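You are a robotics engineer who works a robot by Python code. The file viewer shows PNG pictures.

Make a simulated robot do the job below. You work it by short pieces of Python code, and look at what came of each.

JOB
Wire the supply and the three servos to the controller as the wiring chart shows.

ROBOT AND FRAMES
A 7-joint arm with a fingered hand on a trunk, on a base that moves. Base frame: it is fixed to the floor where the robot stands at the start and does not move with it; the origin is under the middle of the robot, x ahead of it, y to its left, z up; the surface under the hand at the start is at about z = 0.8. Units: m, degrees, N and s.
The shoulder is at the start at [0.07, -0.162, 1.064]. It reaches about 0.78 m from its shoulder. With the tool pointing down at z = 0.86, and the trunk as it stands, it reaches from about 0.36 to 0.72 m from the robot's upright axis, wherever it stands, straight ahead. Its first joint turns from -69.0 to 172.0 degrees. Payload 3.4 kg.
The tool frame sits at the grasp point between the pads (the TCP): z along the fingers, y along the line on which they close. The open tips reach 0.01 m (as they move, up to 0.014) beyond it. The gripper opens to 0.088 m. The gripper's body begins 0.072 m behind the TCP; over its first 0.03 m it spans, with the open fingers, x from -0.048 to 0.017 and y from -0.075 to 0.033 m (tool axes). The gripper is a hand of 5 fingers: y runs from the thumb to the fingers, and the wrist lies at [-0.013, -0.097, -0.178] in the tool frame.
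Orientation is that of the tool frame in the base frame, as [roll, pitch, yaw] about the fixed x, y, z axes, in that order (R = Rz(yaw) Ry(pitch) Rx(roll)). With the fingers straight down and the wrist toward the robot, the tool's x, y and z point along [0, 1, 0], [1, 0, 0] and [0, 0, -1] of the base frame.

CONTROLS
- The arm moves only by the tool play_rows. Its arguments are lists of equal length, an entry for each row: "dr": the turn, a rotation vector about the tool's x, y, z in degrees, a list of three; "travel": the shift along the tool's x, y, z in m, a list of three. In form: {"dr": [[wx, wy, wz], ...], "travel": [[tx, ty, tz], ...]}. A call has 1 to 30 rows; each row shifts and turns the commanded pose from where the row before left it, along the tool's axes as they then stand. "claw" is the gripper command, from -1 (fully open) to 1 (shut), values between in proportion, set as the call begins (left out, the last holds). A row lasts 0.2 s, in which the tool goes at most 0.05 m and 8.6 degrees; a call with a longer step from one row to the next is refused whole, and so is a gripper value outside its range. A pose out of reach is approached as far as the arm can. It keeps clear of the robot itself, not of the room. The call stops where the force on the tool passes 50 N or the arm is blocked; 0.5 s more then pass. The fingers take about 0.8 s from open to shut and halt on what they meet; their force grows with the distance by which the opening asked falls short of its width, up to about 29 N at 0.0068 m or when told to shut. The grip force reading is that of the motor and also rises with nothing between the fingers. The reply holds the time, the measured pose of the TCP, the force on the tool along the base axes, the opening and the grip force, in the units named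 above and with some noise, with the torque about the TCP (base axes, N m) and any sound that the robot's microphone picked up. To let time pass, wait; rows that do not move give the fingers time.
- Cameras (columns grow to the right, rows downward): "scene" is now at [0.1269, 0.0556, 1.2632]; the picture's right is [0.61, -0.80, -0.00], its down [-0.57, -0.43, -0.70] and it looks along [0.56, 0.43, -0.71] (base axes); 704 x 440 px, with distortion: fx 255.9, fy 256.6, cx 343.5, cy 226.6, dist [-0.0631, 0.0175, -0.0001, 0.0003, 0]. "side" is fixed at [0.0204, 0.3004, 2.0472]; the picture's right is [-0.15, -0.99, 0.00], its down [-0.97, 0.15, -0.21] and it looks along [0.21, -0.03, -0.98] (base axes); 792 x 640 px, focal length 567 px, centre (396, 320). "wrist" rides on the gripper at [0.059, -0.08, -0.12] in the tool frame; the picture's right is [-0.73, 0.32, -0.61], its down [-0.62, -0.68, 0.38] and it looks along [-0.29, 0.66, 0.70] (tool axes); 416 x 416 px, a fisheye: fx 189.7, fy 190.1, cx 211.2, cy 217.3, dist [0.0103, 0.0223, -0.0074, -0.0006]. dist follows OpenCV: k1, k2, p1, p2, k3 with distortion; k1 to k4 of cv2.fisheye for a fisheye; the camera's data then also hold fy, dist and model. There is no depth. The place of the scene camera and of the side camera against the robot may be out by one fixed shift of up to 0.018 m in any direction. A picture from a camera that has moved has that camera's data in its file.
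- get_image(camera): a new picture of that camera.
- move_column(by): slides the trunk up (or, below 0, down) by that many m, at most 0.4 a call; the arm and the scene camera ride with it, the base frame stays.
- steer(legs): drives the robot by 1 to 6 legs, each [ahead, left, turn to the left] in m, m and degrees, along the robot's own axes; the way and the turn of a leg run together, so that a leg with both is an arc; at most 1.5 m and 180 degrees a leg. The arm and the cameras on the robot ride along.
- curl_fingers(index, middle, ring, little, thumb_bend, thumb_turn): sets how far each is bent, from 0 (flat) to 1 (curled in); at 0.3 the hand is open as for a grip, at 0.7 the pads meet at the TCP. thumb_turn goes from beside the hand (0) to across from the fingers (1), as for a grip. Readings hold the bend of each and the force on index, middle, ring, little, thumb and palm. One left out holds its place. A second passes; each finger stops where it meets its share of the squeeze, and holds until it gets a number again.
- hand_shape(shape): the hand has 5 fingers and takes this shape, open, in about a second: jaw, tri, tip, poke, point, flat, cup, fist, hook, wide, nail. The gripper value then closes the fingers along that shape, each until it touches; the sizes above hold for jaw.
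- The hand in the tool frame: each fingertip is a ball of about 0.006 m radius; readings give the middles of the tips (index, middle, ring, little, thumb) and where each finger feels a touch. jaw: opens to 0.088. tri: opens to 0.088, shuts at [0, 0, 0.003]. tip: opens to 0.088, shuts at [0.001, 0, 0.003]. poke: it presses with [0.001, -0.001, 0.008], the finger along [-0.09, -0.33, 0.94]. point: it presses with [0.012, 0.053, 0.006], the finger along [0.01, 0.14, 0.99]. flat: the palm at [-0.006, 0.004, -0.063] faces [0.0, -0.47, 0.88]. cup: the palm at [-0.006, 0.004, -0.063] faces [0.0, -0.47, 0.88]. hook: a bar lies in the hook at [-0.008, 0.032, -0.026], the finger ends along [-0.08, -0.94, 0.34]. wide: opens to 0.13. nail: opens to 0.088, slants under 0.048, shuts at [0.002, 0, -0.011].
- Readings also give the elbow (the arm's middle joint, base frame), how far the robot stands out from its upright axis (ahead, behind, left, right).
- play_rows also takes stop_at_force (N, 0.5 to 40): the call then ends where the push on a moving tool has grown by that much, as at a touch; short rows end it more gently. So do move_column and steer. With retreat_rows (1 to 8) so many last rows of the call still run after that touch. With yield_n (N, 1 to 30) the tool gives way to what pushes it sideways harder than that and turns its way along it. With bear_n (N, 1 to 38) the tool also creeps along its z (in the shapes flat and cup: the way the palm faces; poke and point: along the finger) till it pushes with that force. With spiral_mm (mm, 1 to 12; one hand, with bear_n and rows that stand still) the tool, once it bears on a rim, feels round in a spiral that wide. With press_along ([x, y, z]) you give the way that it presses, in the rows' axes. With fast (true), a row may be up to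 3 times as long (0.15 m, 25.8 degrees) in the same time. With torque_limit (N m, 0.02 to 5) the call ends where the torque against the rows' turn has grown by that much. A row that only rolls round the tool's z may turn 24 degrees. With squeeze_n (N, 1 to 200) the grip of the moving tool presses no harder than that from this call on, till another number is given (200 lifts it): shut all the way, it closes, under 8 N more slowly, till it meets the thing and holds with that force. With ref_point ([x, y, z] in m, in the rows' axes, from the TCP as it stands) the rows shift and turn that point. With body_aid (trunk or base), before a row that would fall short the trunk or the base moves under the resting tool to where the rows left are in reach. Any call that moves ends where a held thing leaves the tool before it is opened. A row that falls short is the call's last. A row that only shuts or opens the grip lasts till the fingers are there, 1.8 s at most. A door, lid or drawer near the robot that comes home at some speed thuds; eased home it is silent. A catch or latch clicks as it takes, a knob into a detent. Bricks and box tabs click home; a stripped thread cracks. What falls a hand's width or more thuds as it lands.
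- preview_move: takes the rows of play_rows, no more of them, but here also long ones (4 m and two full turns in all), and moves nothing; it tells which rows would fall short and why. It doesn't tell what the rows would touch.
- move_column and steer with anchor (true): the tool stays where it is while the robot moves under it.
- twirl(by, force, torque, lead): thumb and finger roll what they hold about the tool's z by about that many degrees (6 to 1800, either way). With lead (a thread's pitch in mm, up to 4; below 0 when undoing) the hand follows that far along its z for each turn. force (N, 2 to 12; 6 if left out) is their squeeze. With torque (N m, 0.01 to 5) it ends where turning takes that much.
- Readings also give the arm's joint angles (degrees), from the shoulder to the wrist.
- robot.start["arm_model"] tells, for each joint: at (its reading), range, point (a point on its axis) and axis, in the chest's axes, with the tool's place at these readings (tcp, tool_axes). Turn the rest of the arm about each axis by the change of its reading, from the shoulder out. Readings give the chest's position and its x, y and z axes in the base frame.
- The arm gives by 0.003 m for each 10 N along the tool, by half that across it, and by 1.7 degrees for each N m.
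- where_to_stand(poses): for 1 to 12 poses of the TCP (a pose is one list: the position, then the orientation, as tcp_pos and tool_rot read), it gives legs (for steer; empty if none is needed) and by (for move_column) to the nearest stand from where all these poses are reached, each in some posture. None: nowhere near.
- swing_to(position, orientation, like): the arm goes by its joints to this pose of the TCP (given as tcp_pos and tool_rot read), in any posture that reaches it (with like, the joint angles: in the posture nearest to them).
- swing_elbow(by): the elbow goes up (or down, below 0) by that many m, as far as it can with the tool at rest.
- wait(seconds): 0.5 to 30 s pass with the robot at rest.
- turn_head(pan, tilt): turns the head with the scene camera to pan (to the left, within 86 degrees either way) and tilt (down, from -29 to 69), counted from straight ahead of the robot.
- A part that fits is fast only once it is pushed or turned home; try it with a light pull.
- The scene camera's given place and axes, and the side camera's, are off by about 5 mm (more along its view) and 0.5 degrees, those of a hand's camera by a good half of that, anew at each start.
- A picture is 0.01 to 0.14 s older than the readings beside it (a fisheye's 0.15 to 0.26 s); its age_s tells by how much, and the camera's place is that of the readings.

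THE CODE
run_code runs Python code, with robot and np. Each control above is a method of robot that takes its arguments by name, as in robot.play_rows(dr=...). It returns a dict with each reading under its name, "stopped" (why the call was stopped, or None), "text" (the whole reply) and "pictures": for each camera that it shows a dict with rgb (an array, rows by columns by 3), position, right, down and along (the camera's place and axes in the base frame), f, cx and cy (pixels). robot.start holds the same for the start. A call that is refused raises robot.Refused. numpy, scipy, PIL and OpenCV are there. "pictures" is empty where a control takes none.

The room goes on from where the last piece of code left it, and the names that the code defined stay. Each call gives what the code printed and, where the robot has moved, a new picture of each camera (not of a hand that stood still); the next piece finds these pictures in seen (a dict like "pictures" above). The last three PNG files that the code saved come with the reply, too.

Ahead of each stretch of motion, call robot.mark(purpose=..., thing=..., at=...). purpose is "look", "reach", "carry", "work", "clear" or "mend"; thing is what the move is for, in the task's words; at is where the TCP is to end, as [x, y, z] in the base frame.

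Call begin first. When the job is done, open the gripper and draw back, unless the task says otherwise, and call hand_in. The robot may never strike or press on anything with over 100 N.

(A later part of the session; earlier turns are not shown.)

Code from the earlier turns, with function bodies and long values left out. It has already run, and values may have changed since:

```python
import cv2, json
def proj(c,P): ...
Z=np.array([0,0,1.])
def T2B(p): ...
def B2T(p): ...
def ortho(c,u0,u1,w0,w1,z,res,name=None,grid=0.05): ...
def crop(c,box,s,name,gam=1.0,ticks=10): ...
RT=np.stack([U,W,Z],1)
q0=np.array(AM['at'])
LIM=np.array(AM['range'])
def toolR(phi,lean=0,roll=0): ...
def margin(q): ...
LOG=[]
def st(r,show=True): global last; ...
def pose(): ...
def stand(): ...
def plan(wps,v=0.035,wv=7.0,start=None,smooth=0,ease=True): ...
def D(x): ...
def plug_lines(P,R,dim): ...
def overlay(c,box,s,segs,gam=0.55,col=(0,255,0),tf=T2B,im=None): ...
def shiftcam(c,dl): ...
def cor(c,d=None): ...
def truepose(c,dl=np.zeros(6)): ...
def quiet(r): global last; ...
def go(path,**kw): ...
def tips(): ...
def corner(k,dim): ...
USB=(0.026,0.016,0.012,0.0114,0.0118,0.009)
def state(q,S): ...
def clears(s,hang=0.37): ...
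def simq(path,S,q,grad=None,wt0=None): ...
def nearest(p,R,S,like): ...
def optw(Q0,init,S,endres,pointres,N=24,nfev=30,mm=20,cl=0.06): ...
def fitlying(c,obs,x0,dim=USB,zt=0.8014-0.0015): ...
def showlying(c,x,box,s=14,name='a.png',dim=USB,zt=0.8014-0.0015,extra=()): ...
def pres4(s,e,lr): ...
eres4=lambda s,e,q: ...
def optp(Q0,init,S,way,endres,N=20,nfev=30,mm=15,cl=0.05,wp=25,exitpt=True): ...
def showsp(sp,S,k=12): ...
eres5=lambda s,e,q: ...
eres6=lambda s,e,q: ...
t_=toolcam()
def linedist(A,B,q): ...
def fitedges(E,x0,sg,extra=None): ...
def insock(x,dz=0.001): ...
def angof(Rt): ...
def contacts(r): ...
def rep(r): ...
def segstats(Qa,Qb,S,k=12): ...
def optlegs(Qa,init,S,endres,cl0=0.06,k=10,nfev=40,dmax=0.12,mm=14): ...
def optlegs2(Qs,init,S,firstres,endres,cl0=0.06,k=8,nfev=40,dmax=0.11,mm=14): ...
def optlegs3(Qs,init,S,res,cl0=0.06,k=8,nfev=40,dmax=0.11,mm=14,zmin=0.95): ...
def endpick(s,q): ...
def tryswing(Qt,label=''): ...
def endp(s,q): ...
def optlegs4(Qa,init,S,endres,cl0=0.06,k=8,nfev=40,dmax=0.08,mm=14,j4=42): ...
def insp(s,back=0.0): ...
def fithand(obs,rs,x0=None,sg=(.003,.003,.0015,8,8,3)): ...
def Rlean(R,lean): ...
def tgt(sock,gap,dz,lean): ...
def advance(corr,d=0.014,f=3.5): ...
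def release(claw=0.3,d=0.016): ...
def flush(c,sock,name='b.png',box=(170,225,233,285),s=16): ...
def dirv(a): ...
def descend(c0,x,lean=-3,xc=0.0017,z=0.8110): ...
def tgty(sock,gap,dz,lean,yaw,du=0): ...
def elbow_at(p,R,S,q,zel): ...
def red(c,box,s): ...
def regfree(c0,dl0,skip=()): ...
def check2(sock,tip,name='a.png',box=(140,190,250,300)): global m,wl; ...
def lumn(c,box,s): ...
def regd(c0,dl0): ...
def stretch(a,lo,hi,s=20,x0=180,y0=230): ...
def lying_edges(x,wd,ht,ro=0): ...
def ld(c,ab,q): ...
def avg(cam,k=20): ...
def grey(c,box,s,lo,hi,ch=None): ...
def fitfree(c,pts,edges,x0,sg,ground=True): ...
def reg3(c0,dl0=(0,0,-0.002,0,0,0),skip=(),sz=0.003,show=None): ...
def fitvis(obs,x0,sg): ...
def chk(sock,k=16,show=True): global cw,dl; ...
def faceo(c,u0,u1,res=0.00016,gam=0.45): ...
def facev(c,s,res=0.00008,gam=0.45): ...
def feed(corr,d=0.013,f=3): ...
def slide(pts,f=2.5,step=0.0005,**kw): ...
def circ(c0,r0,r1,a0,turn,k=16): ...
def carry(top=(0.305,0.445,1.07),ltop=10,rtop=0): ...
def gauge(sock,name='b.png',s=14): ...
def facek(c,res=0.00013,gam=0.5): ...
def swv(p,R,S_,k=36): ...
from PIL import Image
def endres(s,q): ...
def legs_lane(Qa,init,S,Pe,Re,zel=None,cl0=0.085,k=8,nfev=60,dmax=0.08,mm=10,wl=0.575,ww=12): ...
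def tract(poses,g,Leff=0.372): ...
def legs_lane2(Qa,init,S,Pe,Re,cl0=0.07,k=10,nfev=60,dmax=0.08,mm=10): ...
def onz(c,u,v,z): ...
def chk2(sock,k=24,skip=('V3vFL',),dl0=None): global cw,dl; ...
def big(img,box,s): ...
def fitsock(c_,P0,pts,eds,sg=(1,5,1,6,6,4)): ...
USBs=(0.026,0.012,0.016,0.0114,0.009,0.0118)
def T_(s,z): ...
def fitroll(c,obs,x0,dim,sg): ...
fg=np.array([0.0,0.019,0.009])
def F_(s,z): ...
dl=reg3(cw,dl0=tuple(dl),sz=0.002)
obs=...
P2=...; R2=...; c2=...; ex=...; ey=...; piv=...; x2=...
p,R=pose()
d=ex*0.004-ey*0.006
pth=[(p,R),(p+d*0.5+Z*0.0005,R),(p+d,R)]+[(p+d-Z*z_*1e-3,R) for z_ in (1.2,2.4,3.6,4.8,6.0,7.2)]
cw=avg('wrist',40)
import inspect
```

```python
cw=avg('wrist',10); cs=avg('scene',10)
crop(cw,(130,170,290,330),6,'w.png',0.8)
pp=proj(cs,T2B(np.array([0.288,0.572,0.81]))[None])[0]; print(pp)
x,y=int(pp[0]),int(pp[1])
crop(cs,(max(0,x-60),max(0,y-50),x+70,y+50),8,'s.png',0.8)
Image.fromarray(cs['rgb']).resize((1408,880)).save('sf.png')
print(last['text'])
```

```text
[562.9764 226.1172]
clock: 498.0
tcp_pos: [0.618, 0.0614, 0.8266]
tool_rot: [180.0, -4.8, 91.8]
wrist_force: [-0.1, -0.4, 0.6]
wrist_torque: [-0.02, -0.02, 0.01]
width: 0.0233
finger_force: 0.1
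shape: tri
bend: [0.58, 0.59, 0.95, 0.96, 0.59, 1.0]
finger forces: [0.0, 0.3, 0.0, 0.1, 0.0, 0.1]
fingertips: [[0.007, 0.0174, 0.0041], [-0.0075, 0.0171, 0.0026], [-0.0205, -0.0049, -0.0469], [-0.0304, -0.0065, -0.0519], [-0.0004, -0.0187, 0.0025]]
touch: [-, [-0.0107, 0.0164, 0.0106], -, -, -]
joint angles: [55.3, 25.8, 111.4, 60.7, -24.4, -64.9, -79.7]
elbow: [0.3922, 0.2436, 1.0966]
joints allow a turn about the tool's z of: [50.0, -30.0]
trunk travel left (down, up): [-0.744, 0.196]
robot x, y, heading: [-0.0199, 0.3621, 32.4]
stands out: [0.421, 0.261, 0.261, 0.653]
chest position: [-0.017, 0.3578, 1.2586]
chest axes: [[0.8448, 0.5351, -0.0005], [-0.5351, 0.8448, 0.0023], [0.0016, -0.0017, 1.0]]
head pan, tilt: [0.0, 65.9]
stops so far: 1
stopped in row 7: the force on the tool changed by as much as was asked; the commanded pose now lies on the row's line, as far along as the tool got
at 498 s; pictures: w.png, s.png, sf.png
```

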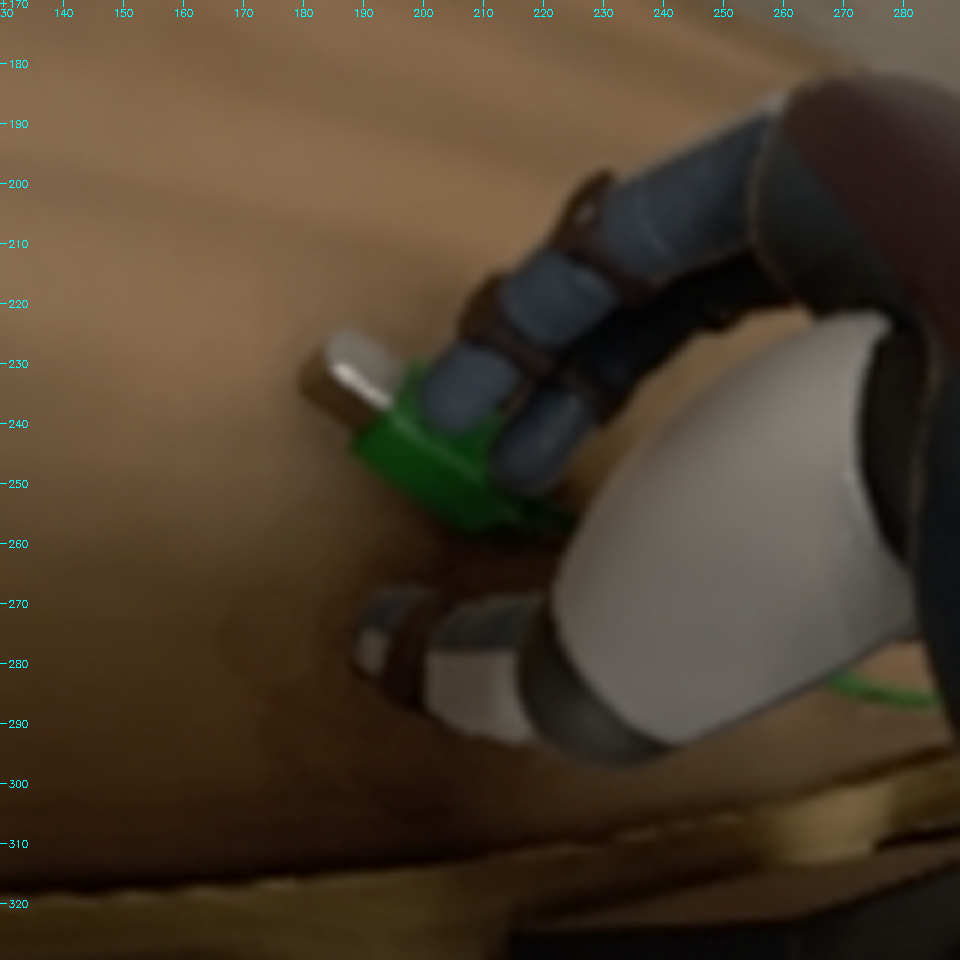

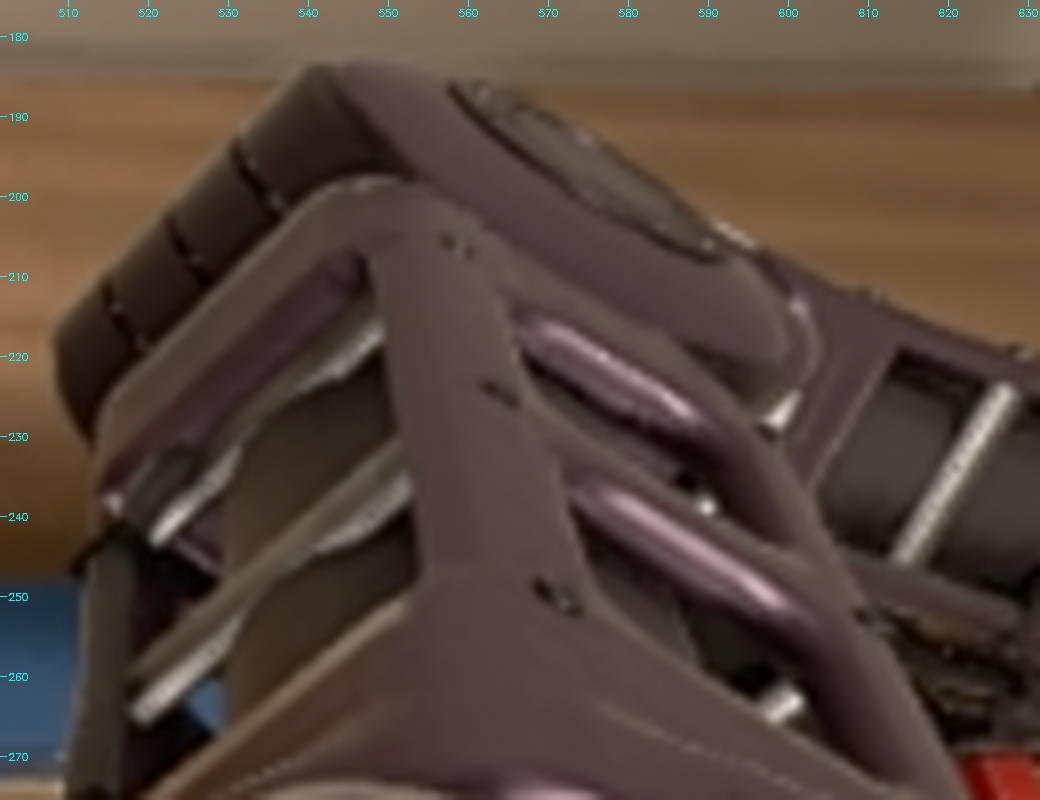

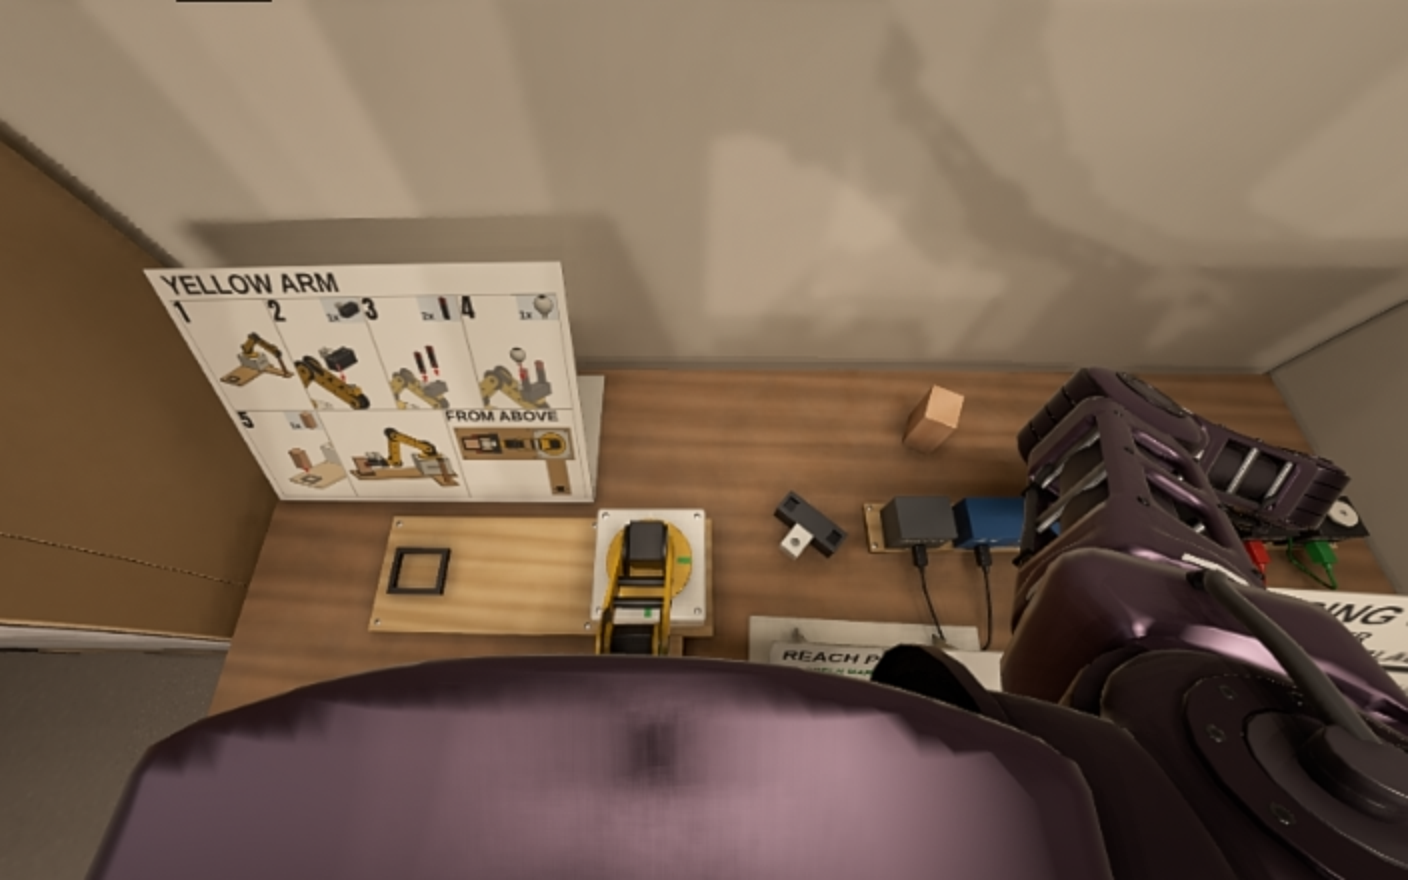

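```python
p,R=pose()
pe=p+ey*0.0195
robot.mark(purpose='mend',thing='green plug (roll it flat)',at=T2B(pe).tolist())
path=[(p,R)]*3+[(p+ey*0.0015*i,R) for i in range(1,14)]
r=go(path,bear_n=2.5,press_along=(R.T@-Z).round(4).tolist())
st(r); tips()
cw=avg('wrist',6)
crop(cw,(130,170,290,330),6,'w.png',0.8)
```

```text
t 501.3 stop  p [0.2879 0.5726 0.8249] phi 149.5 zdir [-0.072  0.042 -0.996] F [-0.1  0.2 -0.1] w 0.0233 gf 0.1
   q [54.6, 28.6, 110.5, 52.4, -25.9, -60.5, -75.8] el [0.017 0.451 1.101] stand [-0.311  0.177 90.05   1.259]
t 501.3 stop None p [0.2879 0.5726 0.8249] phi 149.5 zdir [-0.072  0.042 -0.996] F [-0.1  0.2 -0.1] w 0.0233 gf 0.1
   q [54.6, 28.6, 110.5, 52.4, -25.9, -60.5, -75.8] el [0.017 0.451 1.101] stand [-0.311  0.177 90.05   1.259]
   tips [0.007, 0.0174, 0.0041] [-0.0001, -0.0182, 0.0023] touch None [0.0, 0.0, 0.0, 0.0, 0.0, 0.0]
at 501 s; pictures: scene, wrist, side, w.png
```

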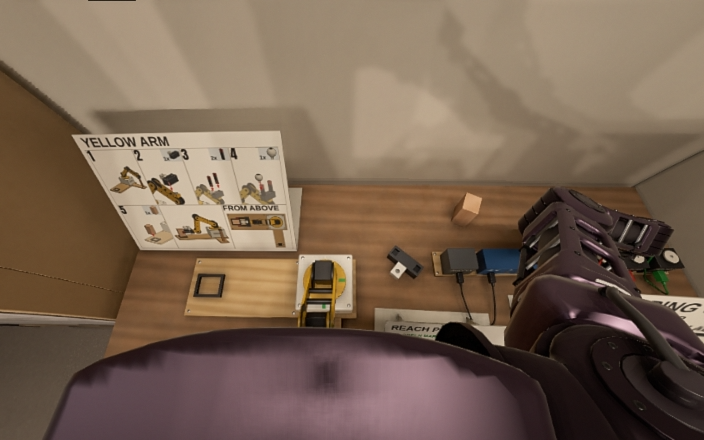

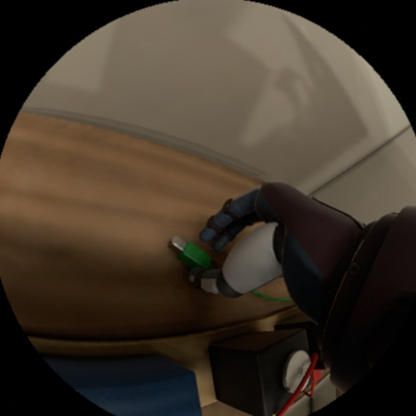

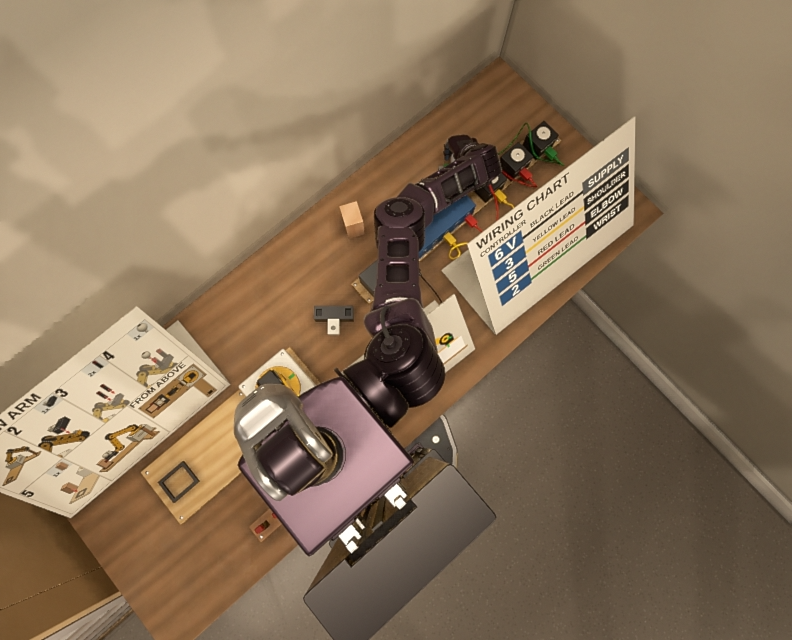

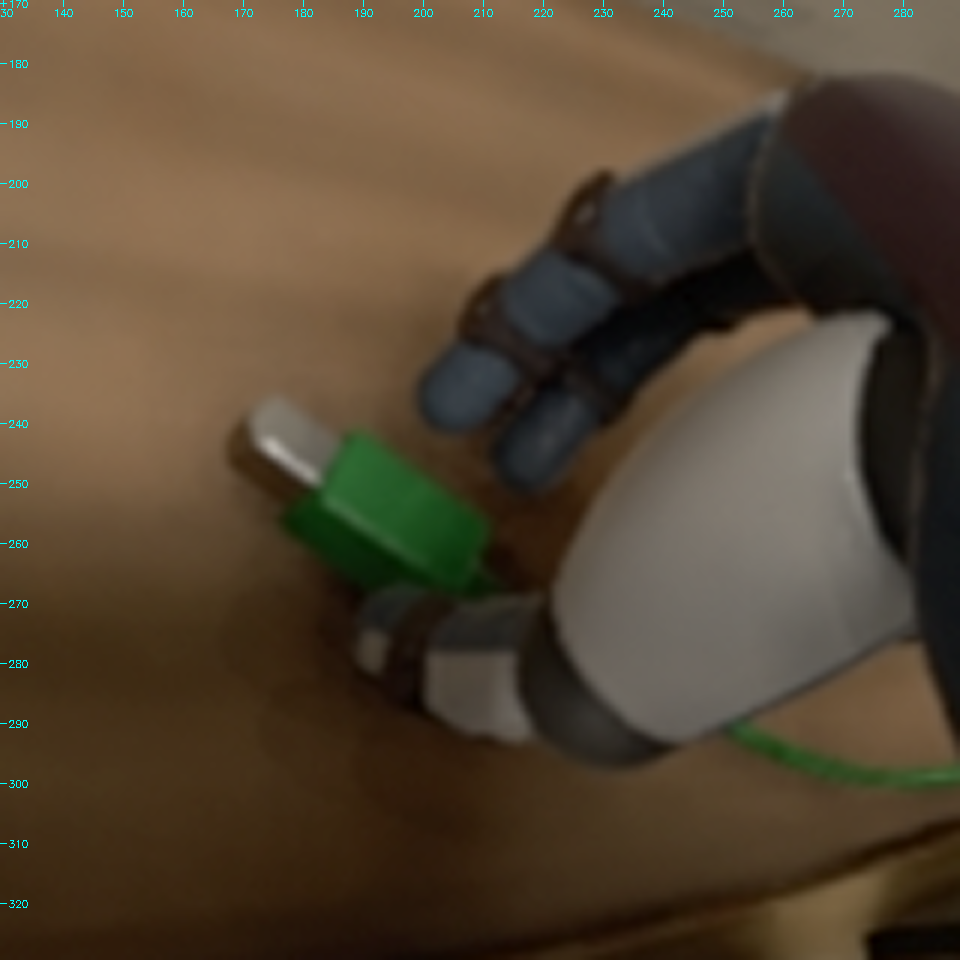

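```python
cw=avg('wrist',24)
crop(cw,(160,225,225,285),16,'w.png',0.7,5)
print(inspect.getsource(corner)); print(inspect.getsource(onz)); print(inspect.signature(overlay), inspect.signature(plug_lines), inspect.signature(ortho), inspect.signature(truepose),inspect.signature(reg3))
print(USB,USBs)
```

```text
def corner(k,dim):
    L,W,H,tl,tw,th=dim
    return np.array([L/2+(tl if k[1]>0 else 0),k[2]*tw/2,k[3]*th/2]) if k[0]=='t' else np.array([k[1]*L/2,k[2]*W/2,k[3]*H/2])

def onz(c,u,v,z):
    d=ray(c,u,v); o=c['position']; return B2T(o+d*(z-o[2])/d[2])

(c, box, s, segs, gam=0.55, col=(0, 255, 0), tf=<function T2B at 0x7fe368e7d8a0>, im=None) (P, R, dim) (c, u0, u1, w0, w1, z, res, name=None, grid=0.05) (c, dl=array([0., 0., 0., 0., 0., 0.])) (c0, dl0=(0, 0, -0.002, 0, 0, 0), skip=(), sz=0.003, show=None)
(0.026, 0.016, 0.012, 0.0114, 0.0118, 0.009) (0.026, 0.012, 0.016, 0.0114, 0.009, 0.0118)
at 501 s; pictures: w.png
```

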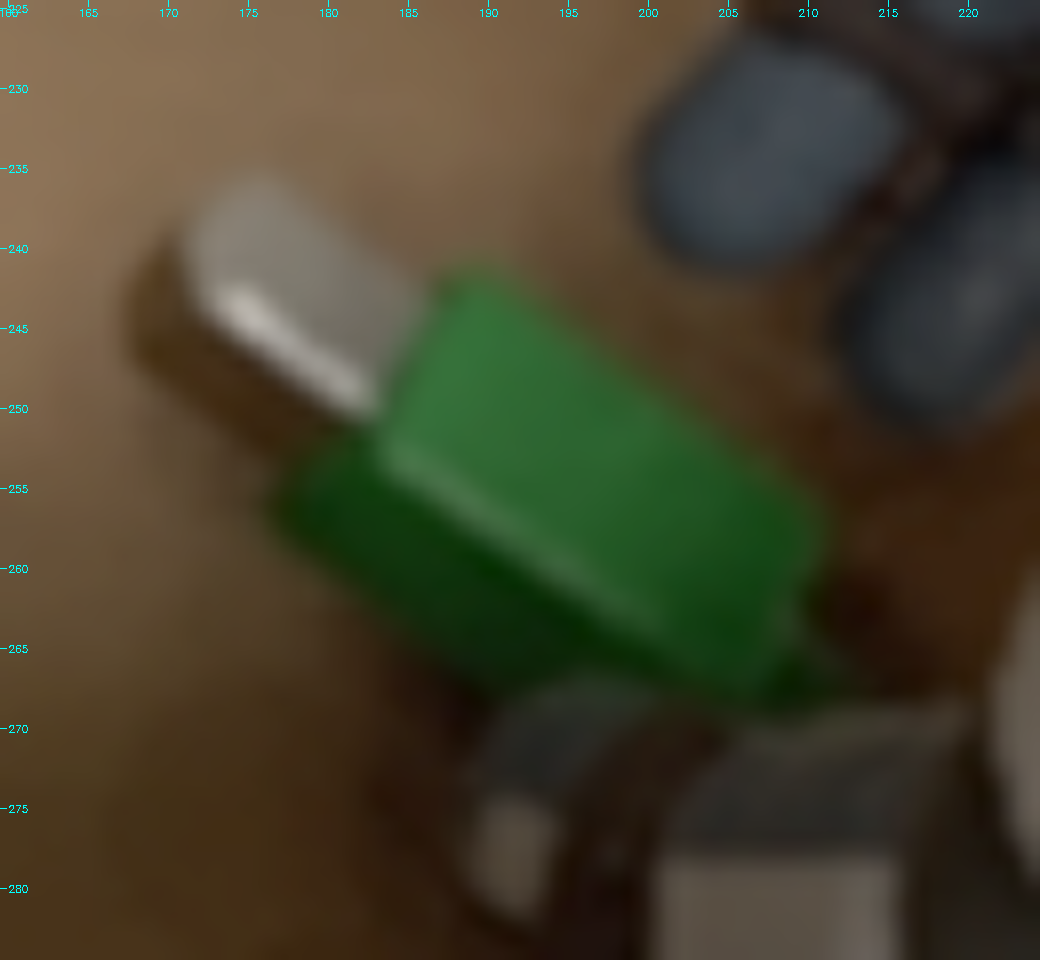

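```python
obs=[(('t',1,-1,1),(176.2,234.6)),(('t',1,1,1),(171.2,243.0)),(('t',1,1,-1),(166.3,246.3)),(('b',1,-1,1),(188.8,240.0)),(('b',1,1,1),(182.8,252.5)),(('b',1,1,-1),(175.6,256.8)),(('b',-1,-1,1),(212.3,256.5)),(('b',-1,1,1),(206.0,267.8))]
out=[]
for dim in (USB,USBs):
    P_,R_,x_=fitroll(cw,obs,np.array([0.288,0.572,149.5,0,0]),dim,np.array([0.02,0.02,20,5,25]))
    out.append(overlay(cw,(160,225,225,285),10,plug_lines(P_,R_,dim)))
Image.fromarray(np.hstack(out)).save('o.png')
print(B2T(cw['position']))
# cable now and before
p,R=pose()
for uv in [(255,291),(265,296),(277,299),(289,299)]: print('now',onz(cw,uv[0],uv[1],0.8035).round(4))
cb=dict(cw); cb['position']=cw['position']+T2B(np.array([0.2783,0.5552,0.8266]))-T2B(p)
for uv in [(270,282.5),(280,285.5),(289,286.5)]: print('before',onz(cb,uv[0],uv[1],0.8035).round(4))
print('before corner',onz(cb,194.5,239,0.8174).round(4),'now',onz(cw,182.8,252.5,0.8174).round(4))
```

```text
[0.2863 0.5719 0.8085] [147.6  -0.    8.6] cost 13.4
[0.2854 0.5717 0.8099] [149.8   0.5  -3.8] cost 7.6
[0.206  0.5273 0.9493]
now [0.36   0.5374 0.8035]
now [0.3749 0.5301 0.8035]
now [0.3957 0.5238 0.8035]
now [0.421  0.52   0.8035]
before [0.3806 0.5278 0.8035]
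before [0.3996 0.5223 0.8035]
before [0.4195 0.519  0.8035]
before corner [0.2746 0.5684 0.8174] now [0.2713 0.572  0.8174]
at 501 s; pictures: o.png
```

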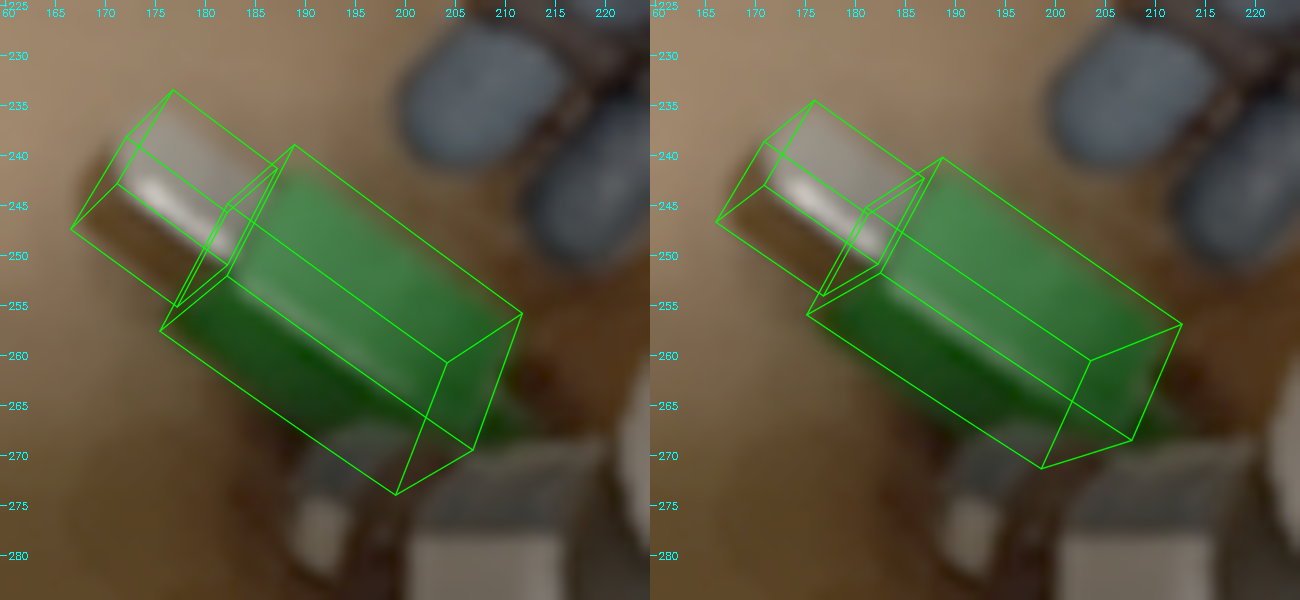

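```python
print(LIM.T)
S=stand(); qn=np.array(last['joint angles']); print(S,qn)
p,R=pose()
Pg=np.array([0.2854,0.5717,0.8115])
for (u,w) in [(0.2854,0.5717),(0.24,0.57),(0.20,0.57),(0.16,0.57)]:
    for phi in (150,165,180):
        res=[]
        for roll in (20,35,50,60):
            path=plan([(Pg,toolR(149.5,-4.5,0)),(np.array([u,w,0.825]),toolR(phi,0,roll))],v=0.02,wv=6)
            o=simq(path,S,qn,lambda q:0.04*(q-q0)); cl=np.array([clears(state(x[0],S))[:2] for x in o])
            res.append('%d: e%.3f m%.0f c%.3f'%(roll,max(x[1] for x in o),min(margin(x[0]) for x in o),cl[:,0].min()))
        print(u,w,phi,' | '.join(res),o[-1][0].round())
```

```text
[[ -66.  -23. -147.    2. -164.  -81. -172.]
 [ 170.  147.  147.  144.  164.   81.  172.]]
(np.float64(-0.311380712448146), np.float64(0.17685291039529155), np.float64(90.05034774582934), np.float64(1.2586)) [ 54.6  28.6 110.5  52.4 -25.9 -60.5 -75.8]
0.2854 0.5717 150 20: e0.000 m14 c0.027 | 35: e0.031 m10 c0.025 | 50: e0.065 m9 c0.023 | 60: e0.088 m5 c0.019 [ 58.  39.  96.  14. -78. -73. -27.]
0.2854 0.5717 165 20: e0.005 m6 c0.021 | 35: e0.031 m10 c0.022 | 50: e0.061 m10 c0.023 | 60: e0.082 m9 c0.023 [ 58.  38.  89.  12. -75. -72. -38.]
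0.2854 0.5717 180 20: e0.010 m11 c0.014 | 35: e0.030 m10 c0.018 | 50: e0.157 m10 c0.023 | 60: e0.072 m10 c0.025 [ 57.  36.  83.  12. -73. -71. -49.]
0.24 0.57 150 20: e0.000 m7 c0.046 | 35: e0.007 m11 c0.040 | 50: e0.041 m5 c0.031 | 60: e0.065 m2 c0.026 [ 57.  39.  83.  10. -64. -78. -21.]
0.24 0.57 165 20: e0.000 m4 c0.046 | 35: e0.007 m11 c0.036 | 50: e0.038 m6 c0.033 | 60: e0.339 m3 c0.030 [ 59.  31.  93.  22. -81. -78. -41.]
0.24 0.57 180 20: e0.000 m2 c0.036 | 35: e0.006 m9 c0.033 | 50: e0.032 m6 c0.030 | 60: e0.051 m4 c0.032 [ 59.  32.  96.  16. -88. -73. -49.]
0.2 0.57 150 20: e0.000 m1 c0.046 | 35: e0.000 m0 c0.046 | 50: e0.022 m2 c0.042 | 60: e0.046 m0 c0.036 [ 57.  35.  88.  12. -70. -81. -20.]
0.2 0.57 165 20: e0.000 m1 c0.046 | 35: e0.000 m0 c0.046 | 50: e0.019 m2 c0.045 | 60: e0.047 m2 c0.040 [  64.   35.  139.   13. -131.  -73.  -31.]
0.2 0.57 180 20: e0.000 m1 c0.046 | 35: e0.000 m0 c0.046 | 50: e0.014 m2 c0.046 | 60: e0.034 m1 c0.043 [ 58.  28.  90.  16. -83. -77. -46.]
0.16 0.57 150 20: e0.000 m0 c0.046 | 35: e0.000 m0 c0.046 | 50: e0.004 m0 c0.046 | 60: e0.028 m0 c0.046 [ 60.  33. 111.  12. -95. -81. -18.]
0.16 0.57 165 20: e0.000 m0 c0.046 | 35: e0.000 m0 c0.046 | 50: e0.002 m0 c0.046 | 60: e0.025 m0 c0.046 [ 59.  29.  98.  13. -87. -81. -29.]
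0.16 0.57 180 20: e0.000 m0 c0.046 | 35: e0.000 m0 c0.046 | 50: e0.000 m0 c0.046 | 60: e0.018 m0 c0.032 [ 58.  28.  82.  12. -75. -81. -40.]
at 501 s; pictures: none, as the robot has not moved
```

```python
p,R=pose()
ft=np.array(last['fingertips'])
im=crop(cw,(160,215,240,295),12,None,0.6,5)
for k in (0,1,4):
    c0=p+R@ft[k]; uv=proj(cw,T2B(c0)[None])[0]; d=np.linalg.norm(T2B(c0)-cw['position'])
    cv2.circle(im,(int((uv[0]-160+.5)*12),int((uv[1]-215+.5)*12)),int(0.006/d*190*12),(255,255,0),1); print(uv,d)
Image.fromarray(im).save('o.png')
```

```text
[203.3211 231.5691] 0.16610388634371046
[217.4681 240.0033] 0.17011210115349082
[195.4968 269.6545] 0.14901437172474238
at 501 s; pictures: o.png
```

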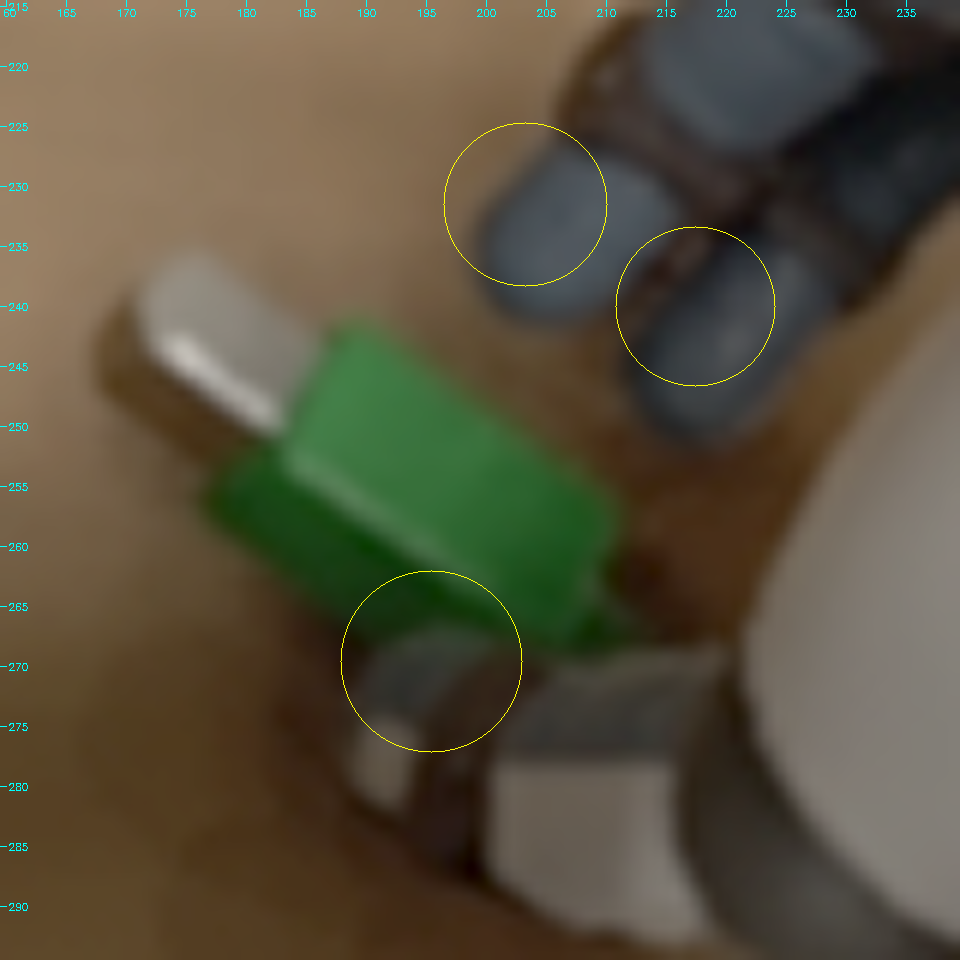

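```python
def handcam(c,dz=0.0):
    p,R=pose(); t=dict(t_); t['rgb']=c['rgb']
    t['position']=T2B(p+np.array([0,0,dz])+R@t_['position'])
    for k in ('right','down','along'): t[k]=RT@(R@t_[k])
    return t
ch=handcam(cw,0.0025)
p,R=pose()
for k in (0,1,4): print(proj(t_,ft[k][None])[0])
P_,R_,x_=fitroll(ch,obs,np.array([0.288,0.572,149.5,0,0]),USBs,np.array([0.02,0.02,20,3,3]))
print('in tool',(R.T@(P_-p-[0,0,0.0025])).round(4))
for l in LOG[-14:]: print(l['clock'],B2T(l['tcp_pos']).round(4),l.get('touch'),l['finger forces'],l['fingertips'][4])
```

```text
[204.5211 235.6016]
[218.8571 243.9032]
[197.1693 274.5764]
[0.2858 0.5763 0.8098] [149.1   0.7  -2.7] cost 6.5
in tool [0.0023 0.0021 0.0178]
474.4 [0.4763 0.4445 0.8364] [None, [-0.0096, 0.0096, 0.0015], None, None, [-0.0033, -0.0052, 0.001]] [0.0, 10.5, 0.1, 0.0, 14.6, 0.0] [-0.0037, -0.0093, 0.0009]
475.2 [0.4756 0.4439 0.8354] [None, [-0.0106, 0.0111, 0.0019], None, None, [-0.0026, -0.0044, 0.0012]] [0.1, 11.1, 0.0, 0.1, 14.8, 0.1] [-0.0022, -0.0084, 0.0004]
476.4 [0.4762 0.4333 0.8446] None [0.0, 0.0, 0.0, 0.0, 0.1, 0.1] [-0.0007, -0.0385, 0.0024]
479.2 [0.4397 0.5481 0.931 ] None [0.0, 0.0, 0.0, 0.1, 0.0, 0.0] [0.0, -0.0393, 0.0033]
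481.1 [0.3137 0.5479 0.9301] None [0.0, 0.1, 0.0, 0.0, 0.1, 0.1] [0.0, -0.0393, 0.0033]
482.6 [0.2972 0.557  0.8468] None [0.0, 0.0, 0.0, 0.0, 0.1, 0.1] [-0.0004, -0.0188, 0.0026]
486.9 [0.3002 0.5793 0.8239] None [0.1, 0.0, 0.1, 0.1, 0.1, 0.0] [-0.0004, -0.0188, 0.0026]
489.2 [0.3023 0.5905 0.8243] [None, None, None, None, [-0.0008, -0.0217, 0.0098]] [0.0, 0.1, 0.1, 0.0, 0.5, 0.0] [-0.0004, -0.0188, 0.0026]
490.1 [0.3045 0.5942 0.8252] None [0.0, 0.1, 0.0, 0.0, 0.0, 0.0] [-0.0004, -0.0188, 0.0026]
492.7 [0.309  0.6031 0.8238] [None, None, None, None, [0.0028, -0.02, 0.009]] [0.0, 0.1, 0.0, 0.0, 3.8, 0.0] [0.0, -0.0184, 0.0019]
496.1 [0.2856 0.5586 0.8308] None [0.1, 0.0, 0.1, 0.0, 0.0, 0.0] [-0.0004, -0.0187, 0.0025]
498.0 [0.2783 0.5552 0.8266] [None, [-0.0107, 0.0164, 0.0106], None, None, None] [0.0, 0.3, 0.0, 0.1, 0.0, 0.1] [-0.0004, -0.0187, 0.0025]
501.3 [0.2879 0.5726 0.8249] None [0.0, 0.0, 0.0, 0.0, 0.0, 0.0] [-0.0001, -0.0182, 0.0023]
501.3 [0.2879 0.5726 0.8249] None [0.0, 0.0, 0.0, 0.0, 0.0, 0.0] [-0.0001, -0.0182, 0.0023]
at 501 s; pictures: none, as the robot has not moved
```

```python
p,R=pose(); R=toolR(149.5,-4.5,0)
pa=p+ey*0.0191+ex*0.001
robot.mark(purpose='mend',thing='green plug (roll it flat)',at=T2B(pa-ey*0.008).tolist())
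path=[pose(),(p+Z*0.003+ey*0.003,R),(p+Z*0.004+ey*0.011,R),(pa+Z*0.003,R),(pa+Z*0.001,R)]
r=go(path); tips()
p1,R1=pose()
dn=(R1.T@-Z).round(4).tolist()
r=go([(p1,R1)]*4,bear_n=2.0,press_along=dn); print(r['touch'],r['finger forces'],r['fingertips'][4])
cw0=avg('wrist',6); pA=pose()
p1,R1=pose()
r=go([(p1,R1)]+[(p1-ey*0.00135*i,R1) for i in range(1,7)],bear_n=2.0,press_along=dn); print(r['touch'],r['finger forces'],r['fingertips'][4])
cw=avg('wrist',10)
Image.fromarray(np.hstack([crop(cw0,(150,235,230,315),10,None,0.6,5),crop(cw,(150,235,230,315),10,None,0.6,5)])).save('w.png')
```

```text
t 502.3 stop  p [0.2971 0.5905 0.8263] phi 149.5 zdir [-0.063  0.043 -0.997] F [0.4 0.  1.7] w 0.0233 gf 0.0
   q [54.1, 31.4, 109.2, 44.1, -27.7, -55.9, -71.5] el [0.03  0.443 1.104] stand [-0.311  0.177 90.05   1.259]
   tips [0.007, 0.0174, 0.0041] [-0.0007, -0.0189, 0.0033] touch [None, None, None, None, [-0.0022, -0.0206, 0.0102]] [0.1, 0.0, 0.0, 0.0, 1.6, 0.0]
t 503.1 stop  p [0.2966 0.5902 0.8261] phi 149.5 zdir [-0.063  0.045 -0.997] F [0.7 1.2 2.5] w 0.024 gf 0.1
   q [54.1, 31.3, 109.3, 44.2, -27.6, -55.9, -71.6] el [0.031 0.443 1.104] stand [-0.312  0.177 90.058  1.259]
[None, None, None, None, [-0.0008, -0.0201, 0.0097]] [0.1, 0.1, 0.0, 0.0, 2.4, 0.1] [-0.0002, -0.0175, 0.0023]
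t 504.8 stop  p [0.2909 0.5813 0.8265] phi 149.5 zdir [-0.063  0.045 -0.997] F [-0.   0.1  0.2] w 0.0241 gf 0.0
   q [54.4, 29.5, 109.4, 48.8, -26.4, -58.3, -73.7] el [0.023 0.449 1.102] stand [-0.311  0.177 90.05   1.259]
Traceback (most recent call last):
  File "code393", line 11, in <module>
    r=go([(p1,R1)]+[(p1-ey*0.00135*i,R1) for i in range(1,7)],bear_n=2.0,press_along=dn); print(r['touch'],r['finger forces'],r['fingertips'][4])
                                                                                                ~^^^^^^^^^
KeyError: 'touch'
at 505 s; pictures: scene, wrist, side
```

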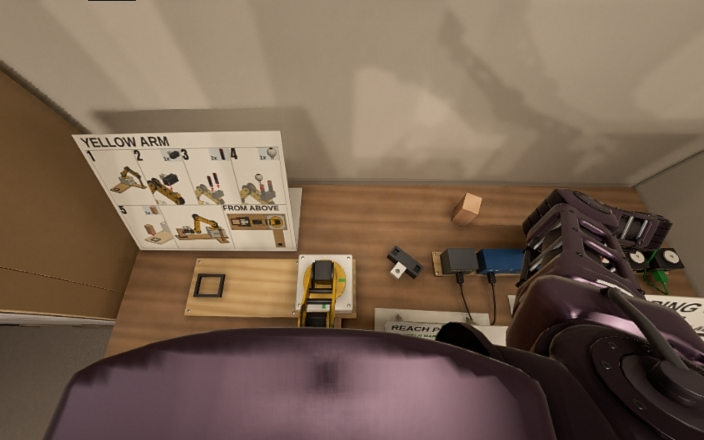

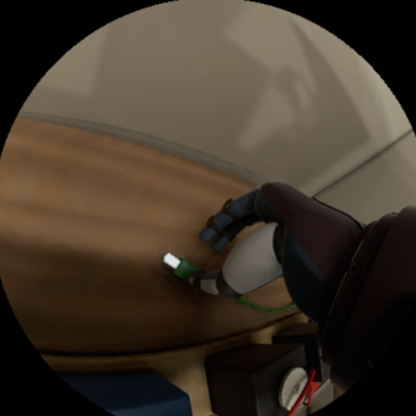

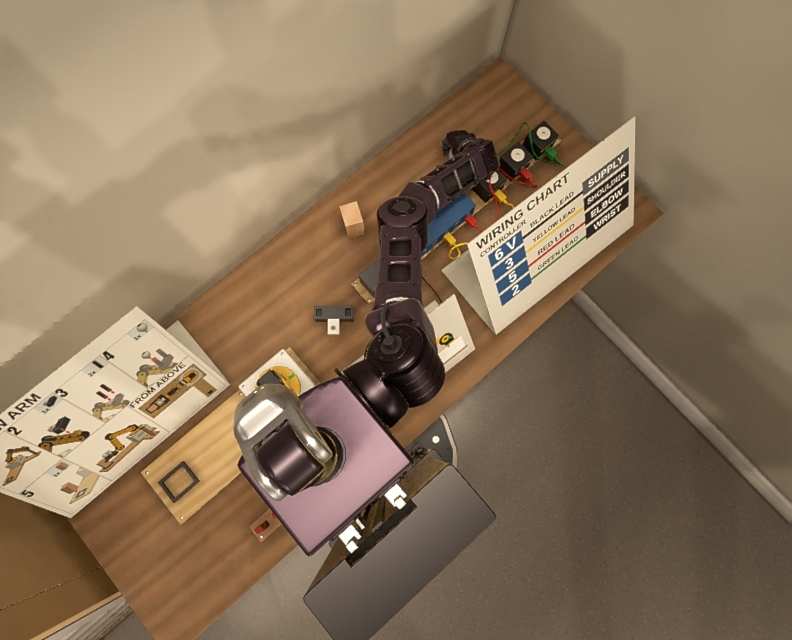

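```python
cw=avg('wrist',20)
Image.fromarray(np.hstack([crop(cw0,(150,235,230,315),11,None,0.6,5),crop(cw,(150,235,230,315),11,None,0.6,5)])).save('w.png')
print(last['text'])
```

```text
clock: 504.8
tcp_pos: [0.6468, 0.0647, 0.8265]
tool_rot: [179.6, -4.4, 91.8]
wrist_force: [0.1, 0.1, 0.2]
wrist_torque: [-0.03, -0.02, 0.0]
width: 0.0241
finger_force: 0.0
shape: tri
bend: [0.58, 0.59, 0.95, 0.96, 0.58, 1.0]
finger forces: [0.0, 0.1, 0.0, 0.0, 0.2, 0.0]
fingertips: [[0.007, 0.0174, 0.0041], [-0.0079, 0.0183, 0.0018], [-0.0205, -0.0049, -0.0469], [-0.0304, -0.0065, -0.0519], [0.0, -0.0206, 0.0034]]
joint angles: [54.4, 29.5, 109.4, 48.8, -26.4, -58.3, -73.7]
elbow: [0.3918, 0.2208, 1.1017]
joints allow a turn about the tool's z of: [50.0, -20.0]
trunk travel left (down, up): [-0.744, 0.196]
robot x, y, heading: [-0.02, 0.3621, 32.4]
stands out: [0.447, 0.261, 0.261, 0.667]
chest position: [-0.017, 0.3577, 1.2586]
chest axes: [[0.8448, 0.5351, -0.0005], [-0.5351, 0.8448, 0.0024], [0.0017, -0.0018, 1.0]]
head pan, tilt: [0.0, 65.9]
stops so far: 1
at 505 s; pictures: w.png
```

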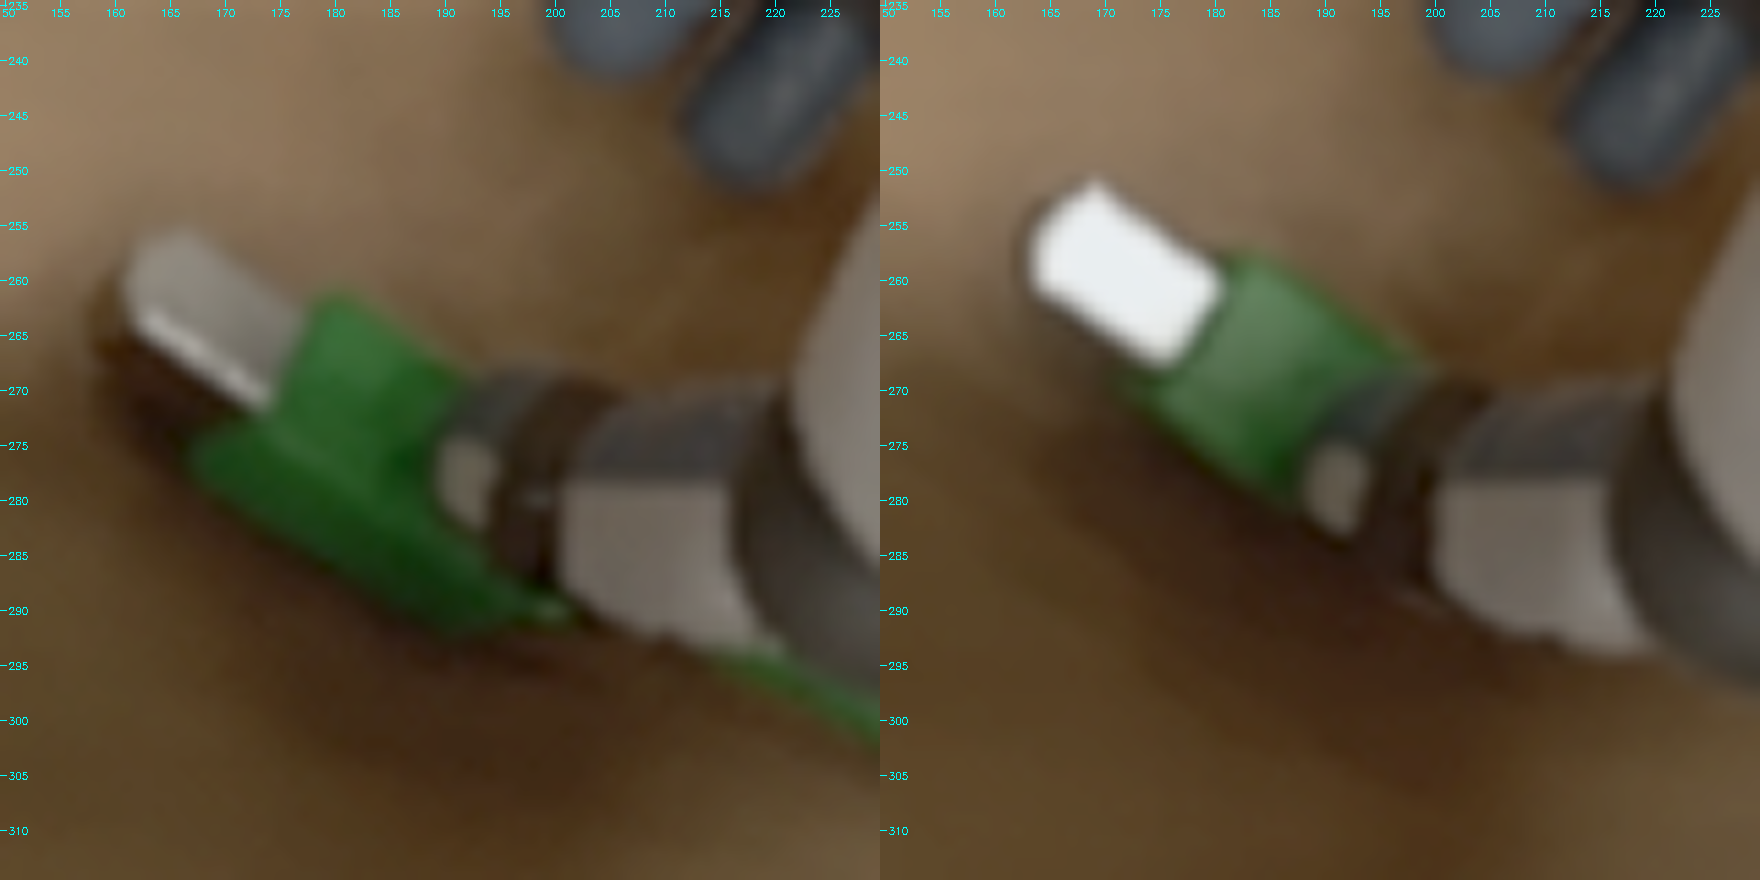

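```python
def handcam(c,dz=0.0,P=None):
    p,R=pose() if P is None else P; t=dict(t_); t['rgb']=c['rgb']
    t['position']=T2B(p+np.array([0,0,dz])+R@t_['position'])
    for k in ('right','down','along'): t[k]=RT@(R@t_[k])
    return t
obs0=[(('t',1,-1,1),(165.5,254.0)),(('t',1,1,1),(159.8,262.0)),(('t',1,1,-1),(156.5,265.3)),(('b',1,-1,1),(179.3,259.8)),(('b',1,1,1),(173.3,272.8)),(('b',1,1,-1),(165.5,276.5)),(('b',-1,1,-1),(190.5,293.5))]
obs1=[(('t',1,-1,1),(168.7,250.5)),(('t',1,1,1),(162.0,259.8)),(('b',1,-1,1),(182.5,256.0)),(('b',1,1,1),(173.5,271.0)),(('b',1,1,-1),(170.0,269.0))]
out=[]
for c,o,PP,x0 in ((cw0,obs0,pA,0),(cw,obs1,pose(),-25)):
    ch=handcam(c,0.002,PP)
    P_,R_,x_=fitroll(ch,o,np.array([0.286,0.575,149.5,0,x0]),USBs,np.array([0.02,0.02,5,2,25]))
    print('in tool',(PP[1].T@(P_-PP[0]-[0,0,0.002])).round(4))
    out.append(overlay(ch,(150,235,230,315),10,plug_lines(P_,R_,USBs)))
Image.fromarray(np.hstack(out)).save('o.png')
```

```text
[0.2847 0.5754 0.8098] [145.5  -1.7   0.4] cost 6.8
in tool [ 0.0013 -0.0189  0.0183]
[0.2822 0.5713 0.8111] [148.2  -0.8 -19.2] cost 5.0
in tool [ 0.0011 -0.0131  0.0174]
at 505 s; pictures: o.png
```

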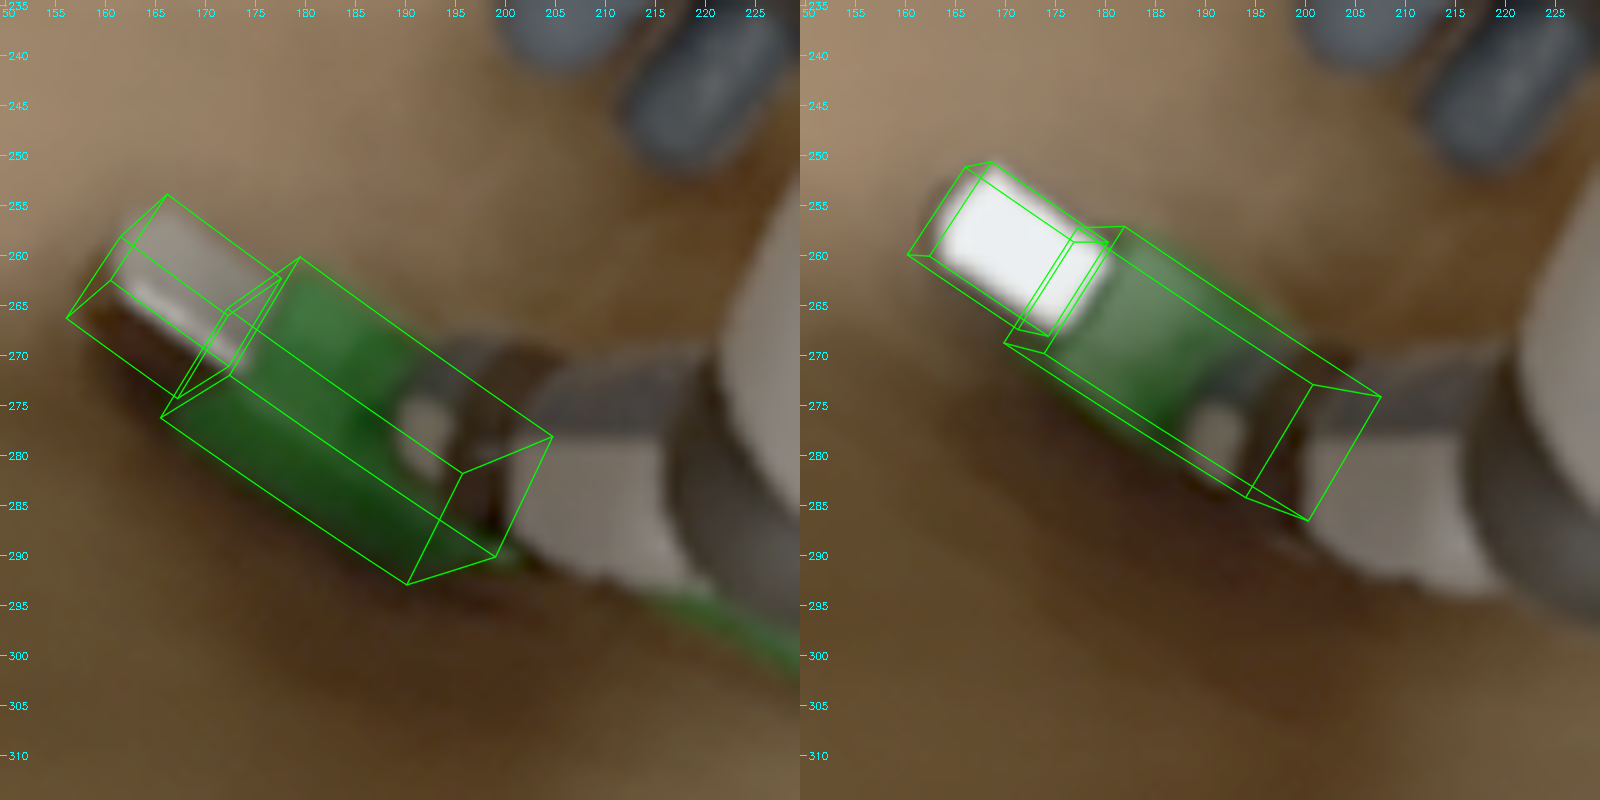

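```python
p1,R1=pose(); R=toolR(149.5,-4.5,0)
arc=[(0.2,0.8),(1.5,1.3),(3,1.9),(4.5,2.6),(6,3.4),(7.5,4.4),(9,5.5)]
path=[(p1,R1)]+[(p1-ey*a*1e-3-Z*b*1e-3,R1) for a,b in arc]
robot.mark(purpose='mend',thing='green plug (roll it flat)',at=T2B(path[-1][0]).tolist())
r=go(path,stop_at_force=7); print(r.get('touch'),r['finger forces'],r['fingertips'][4])
cw=avg('wrist',16)
crop(cw,(150,225,230,305),12,'w.png',0.6,5)
```

```text
t 507.3 stop  p [0.2894 0.5748 0.8204] phi 149.5 zdir [-0.063  0.045 -0.997] F [ 0.4  1.2 -0.6] w 0.0233 gf 0.1
   q [53.6, 28.6, 110.0, 50.9, -25.0, -59.2, -75.2] el [0.019 0.451 1.099] stand [-0.311  0.177 90.05   1.259]
None [0.0, 0.1, 0.0, 0.0, 0.1, 0.0] [0.0, -0.0193, 0.0029]
at 507 s; pictures: scene, wrist, side, w.png
```

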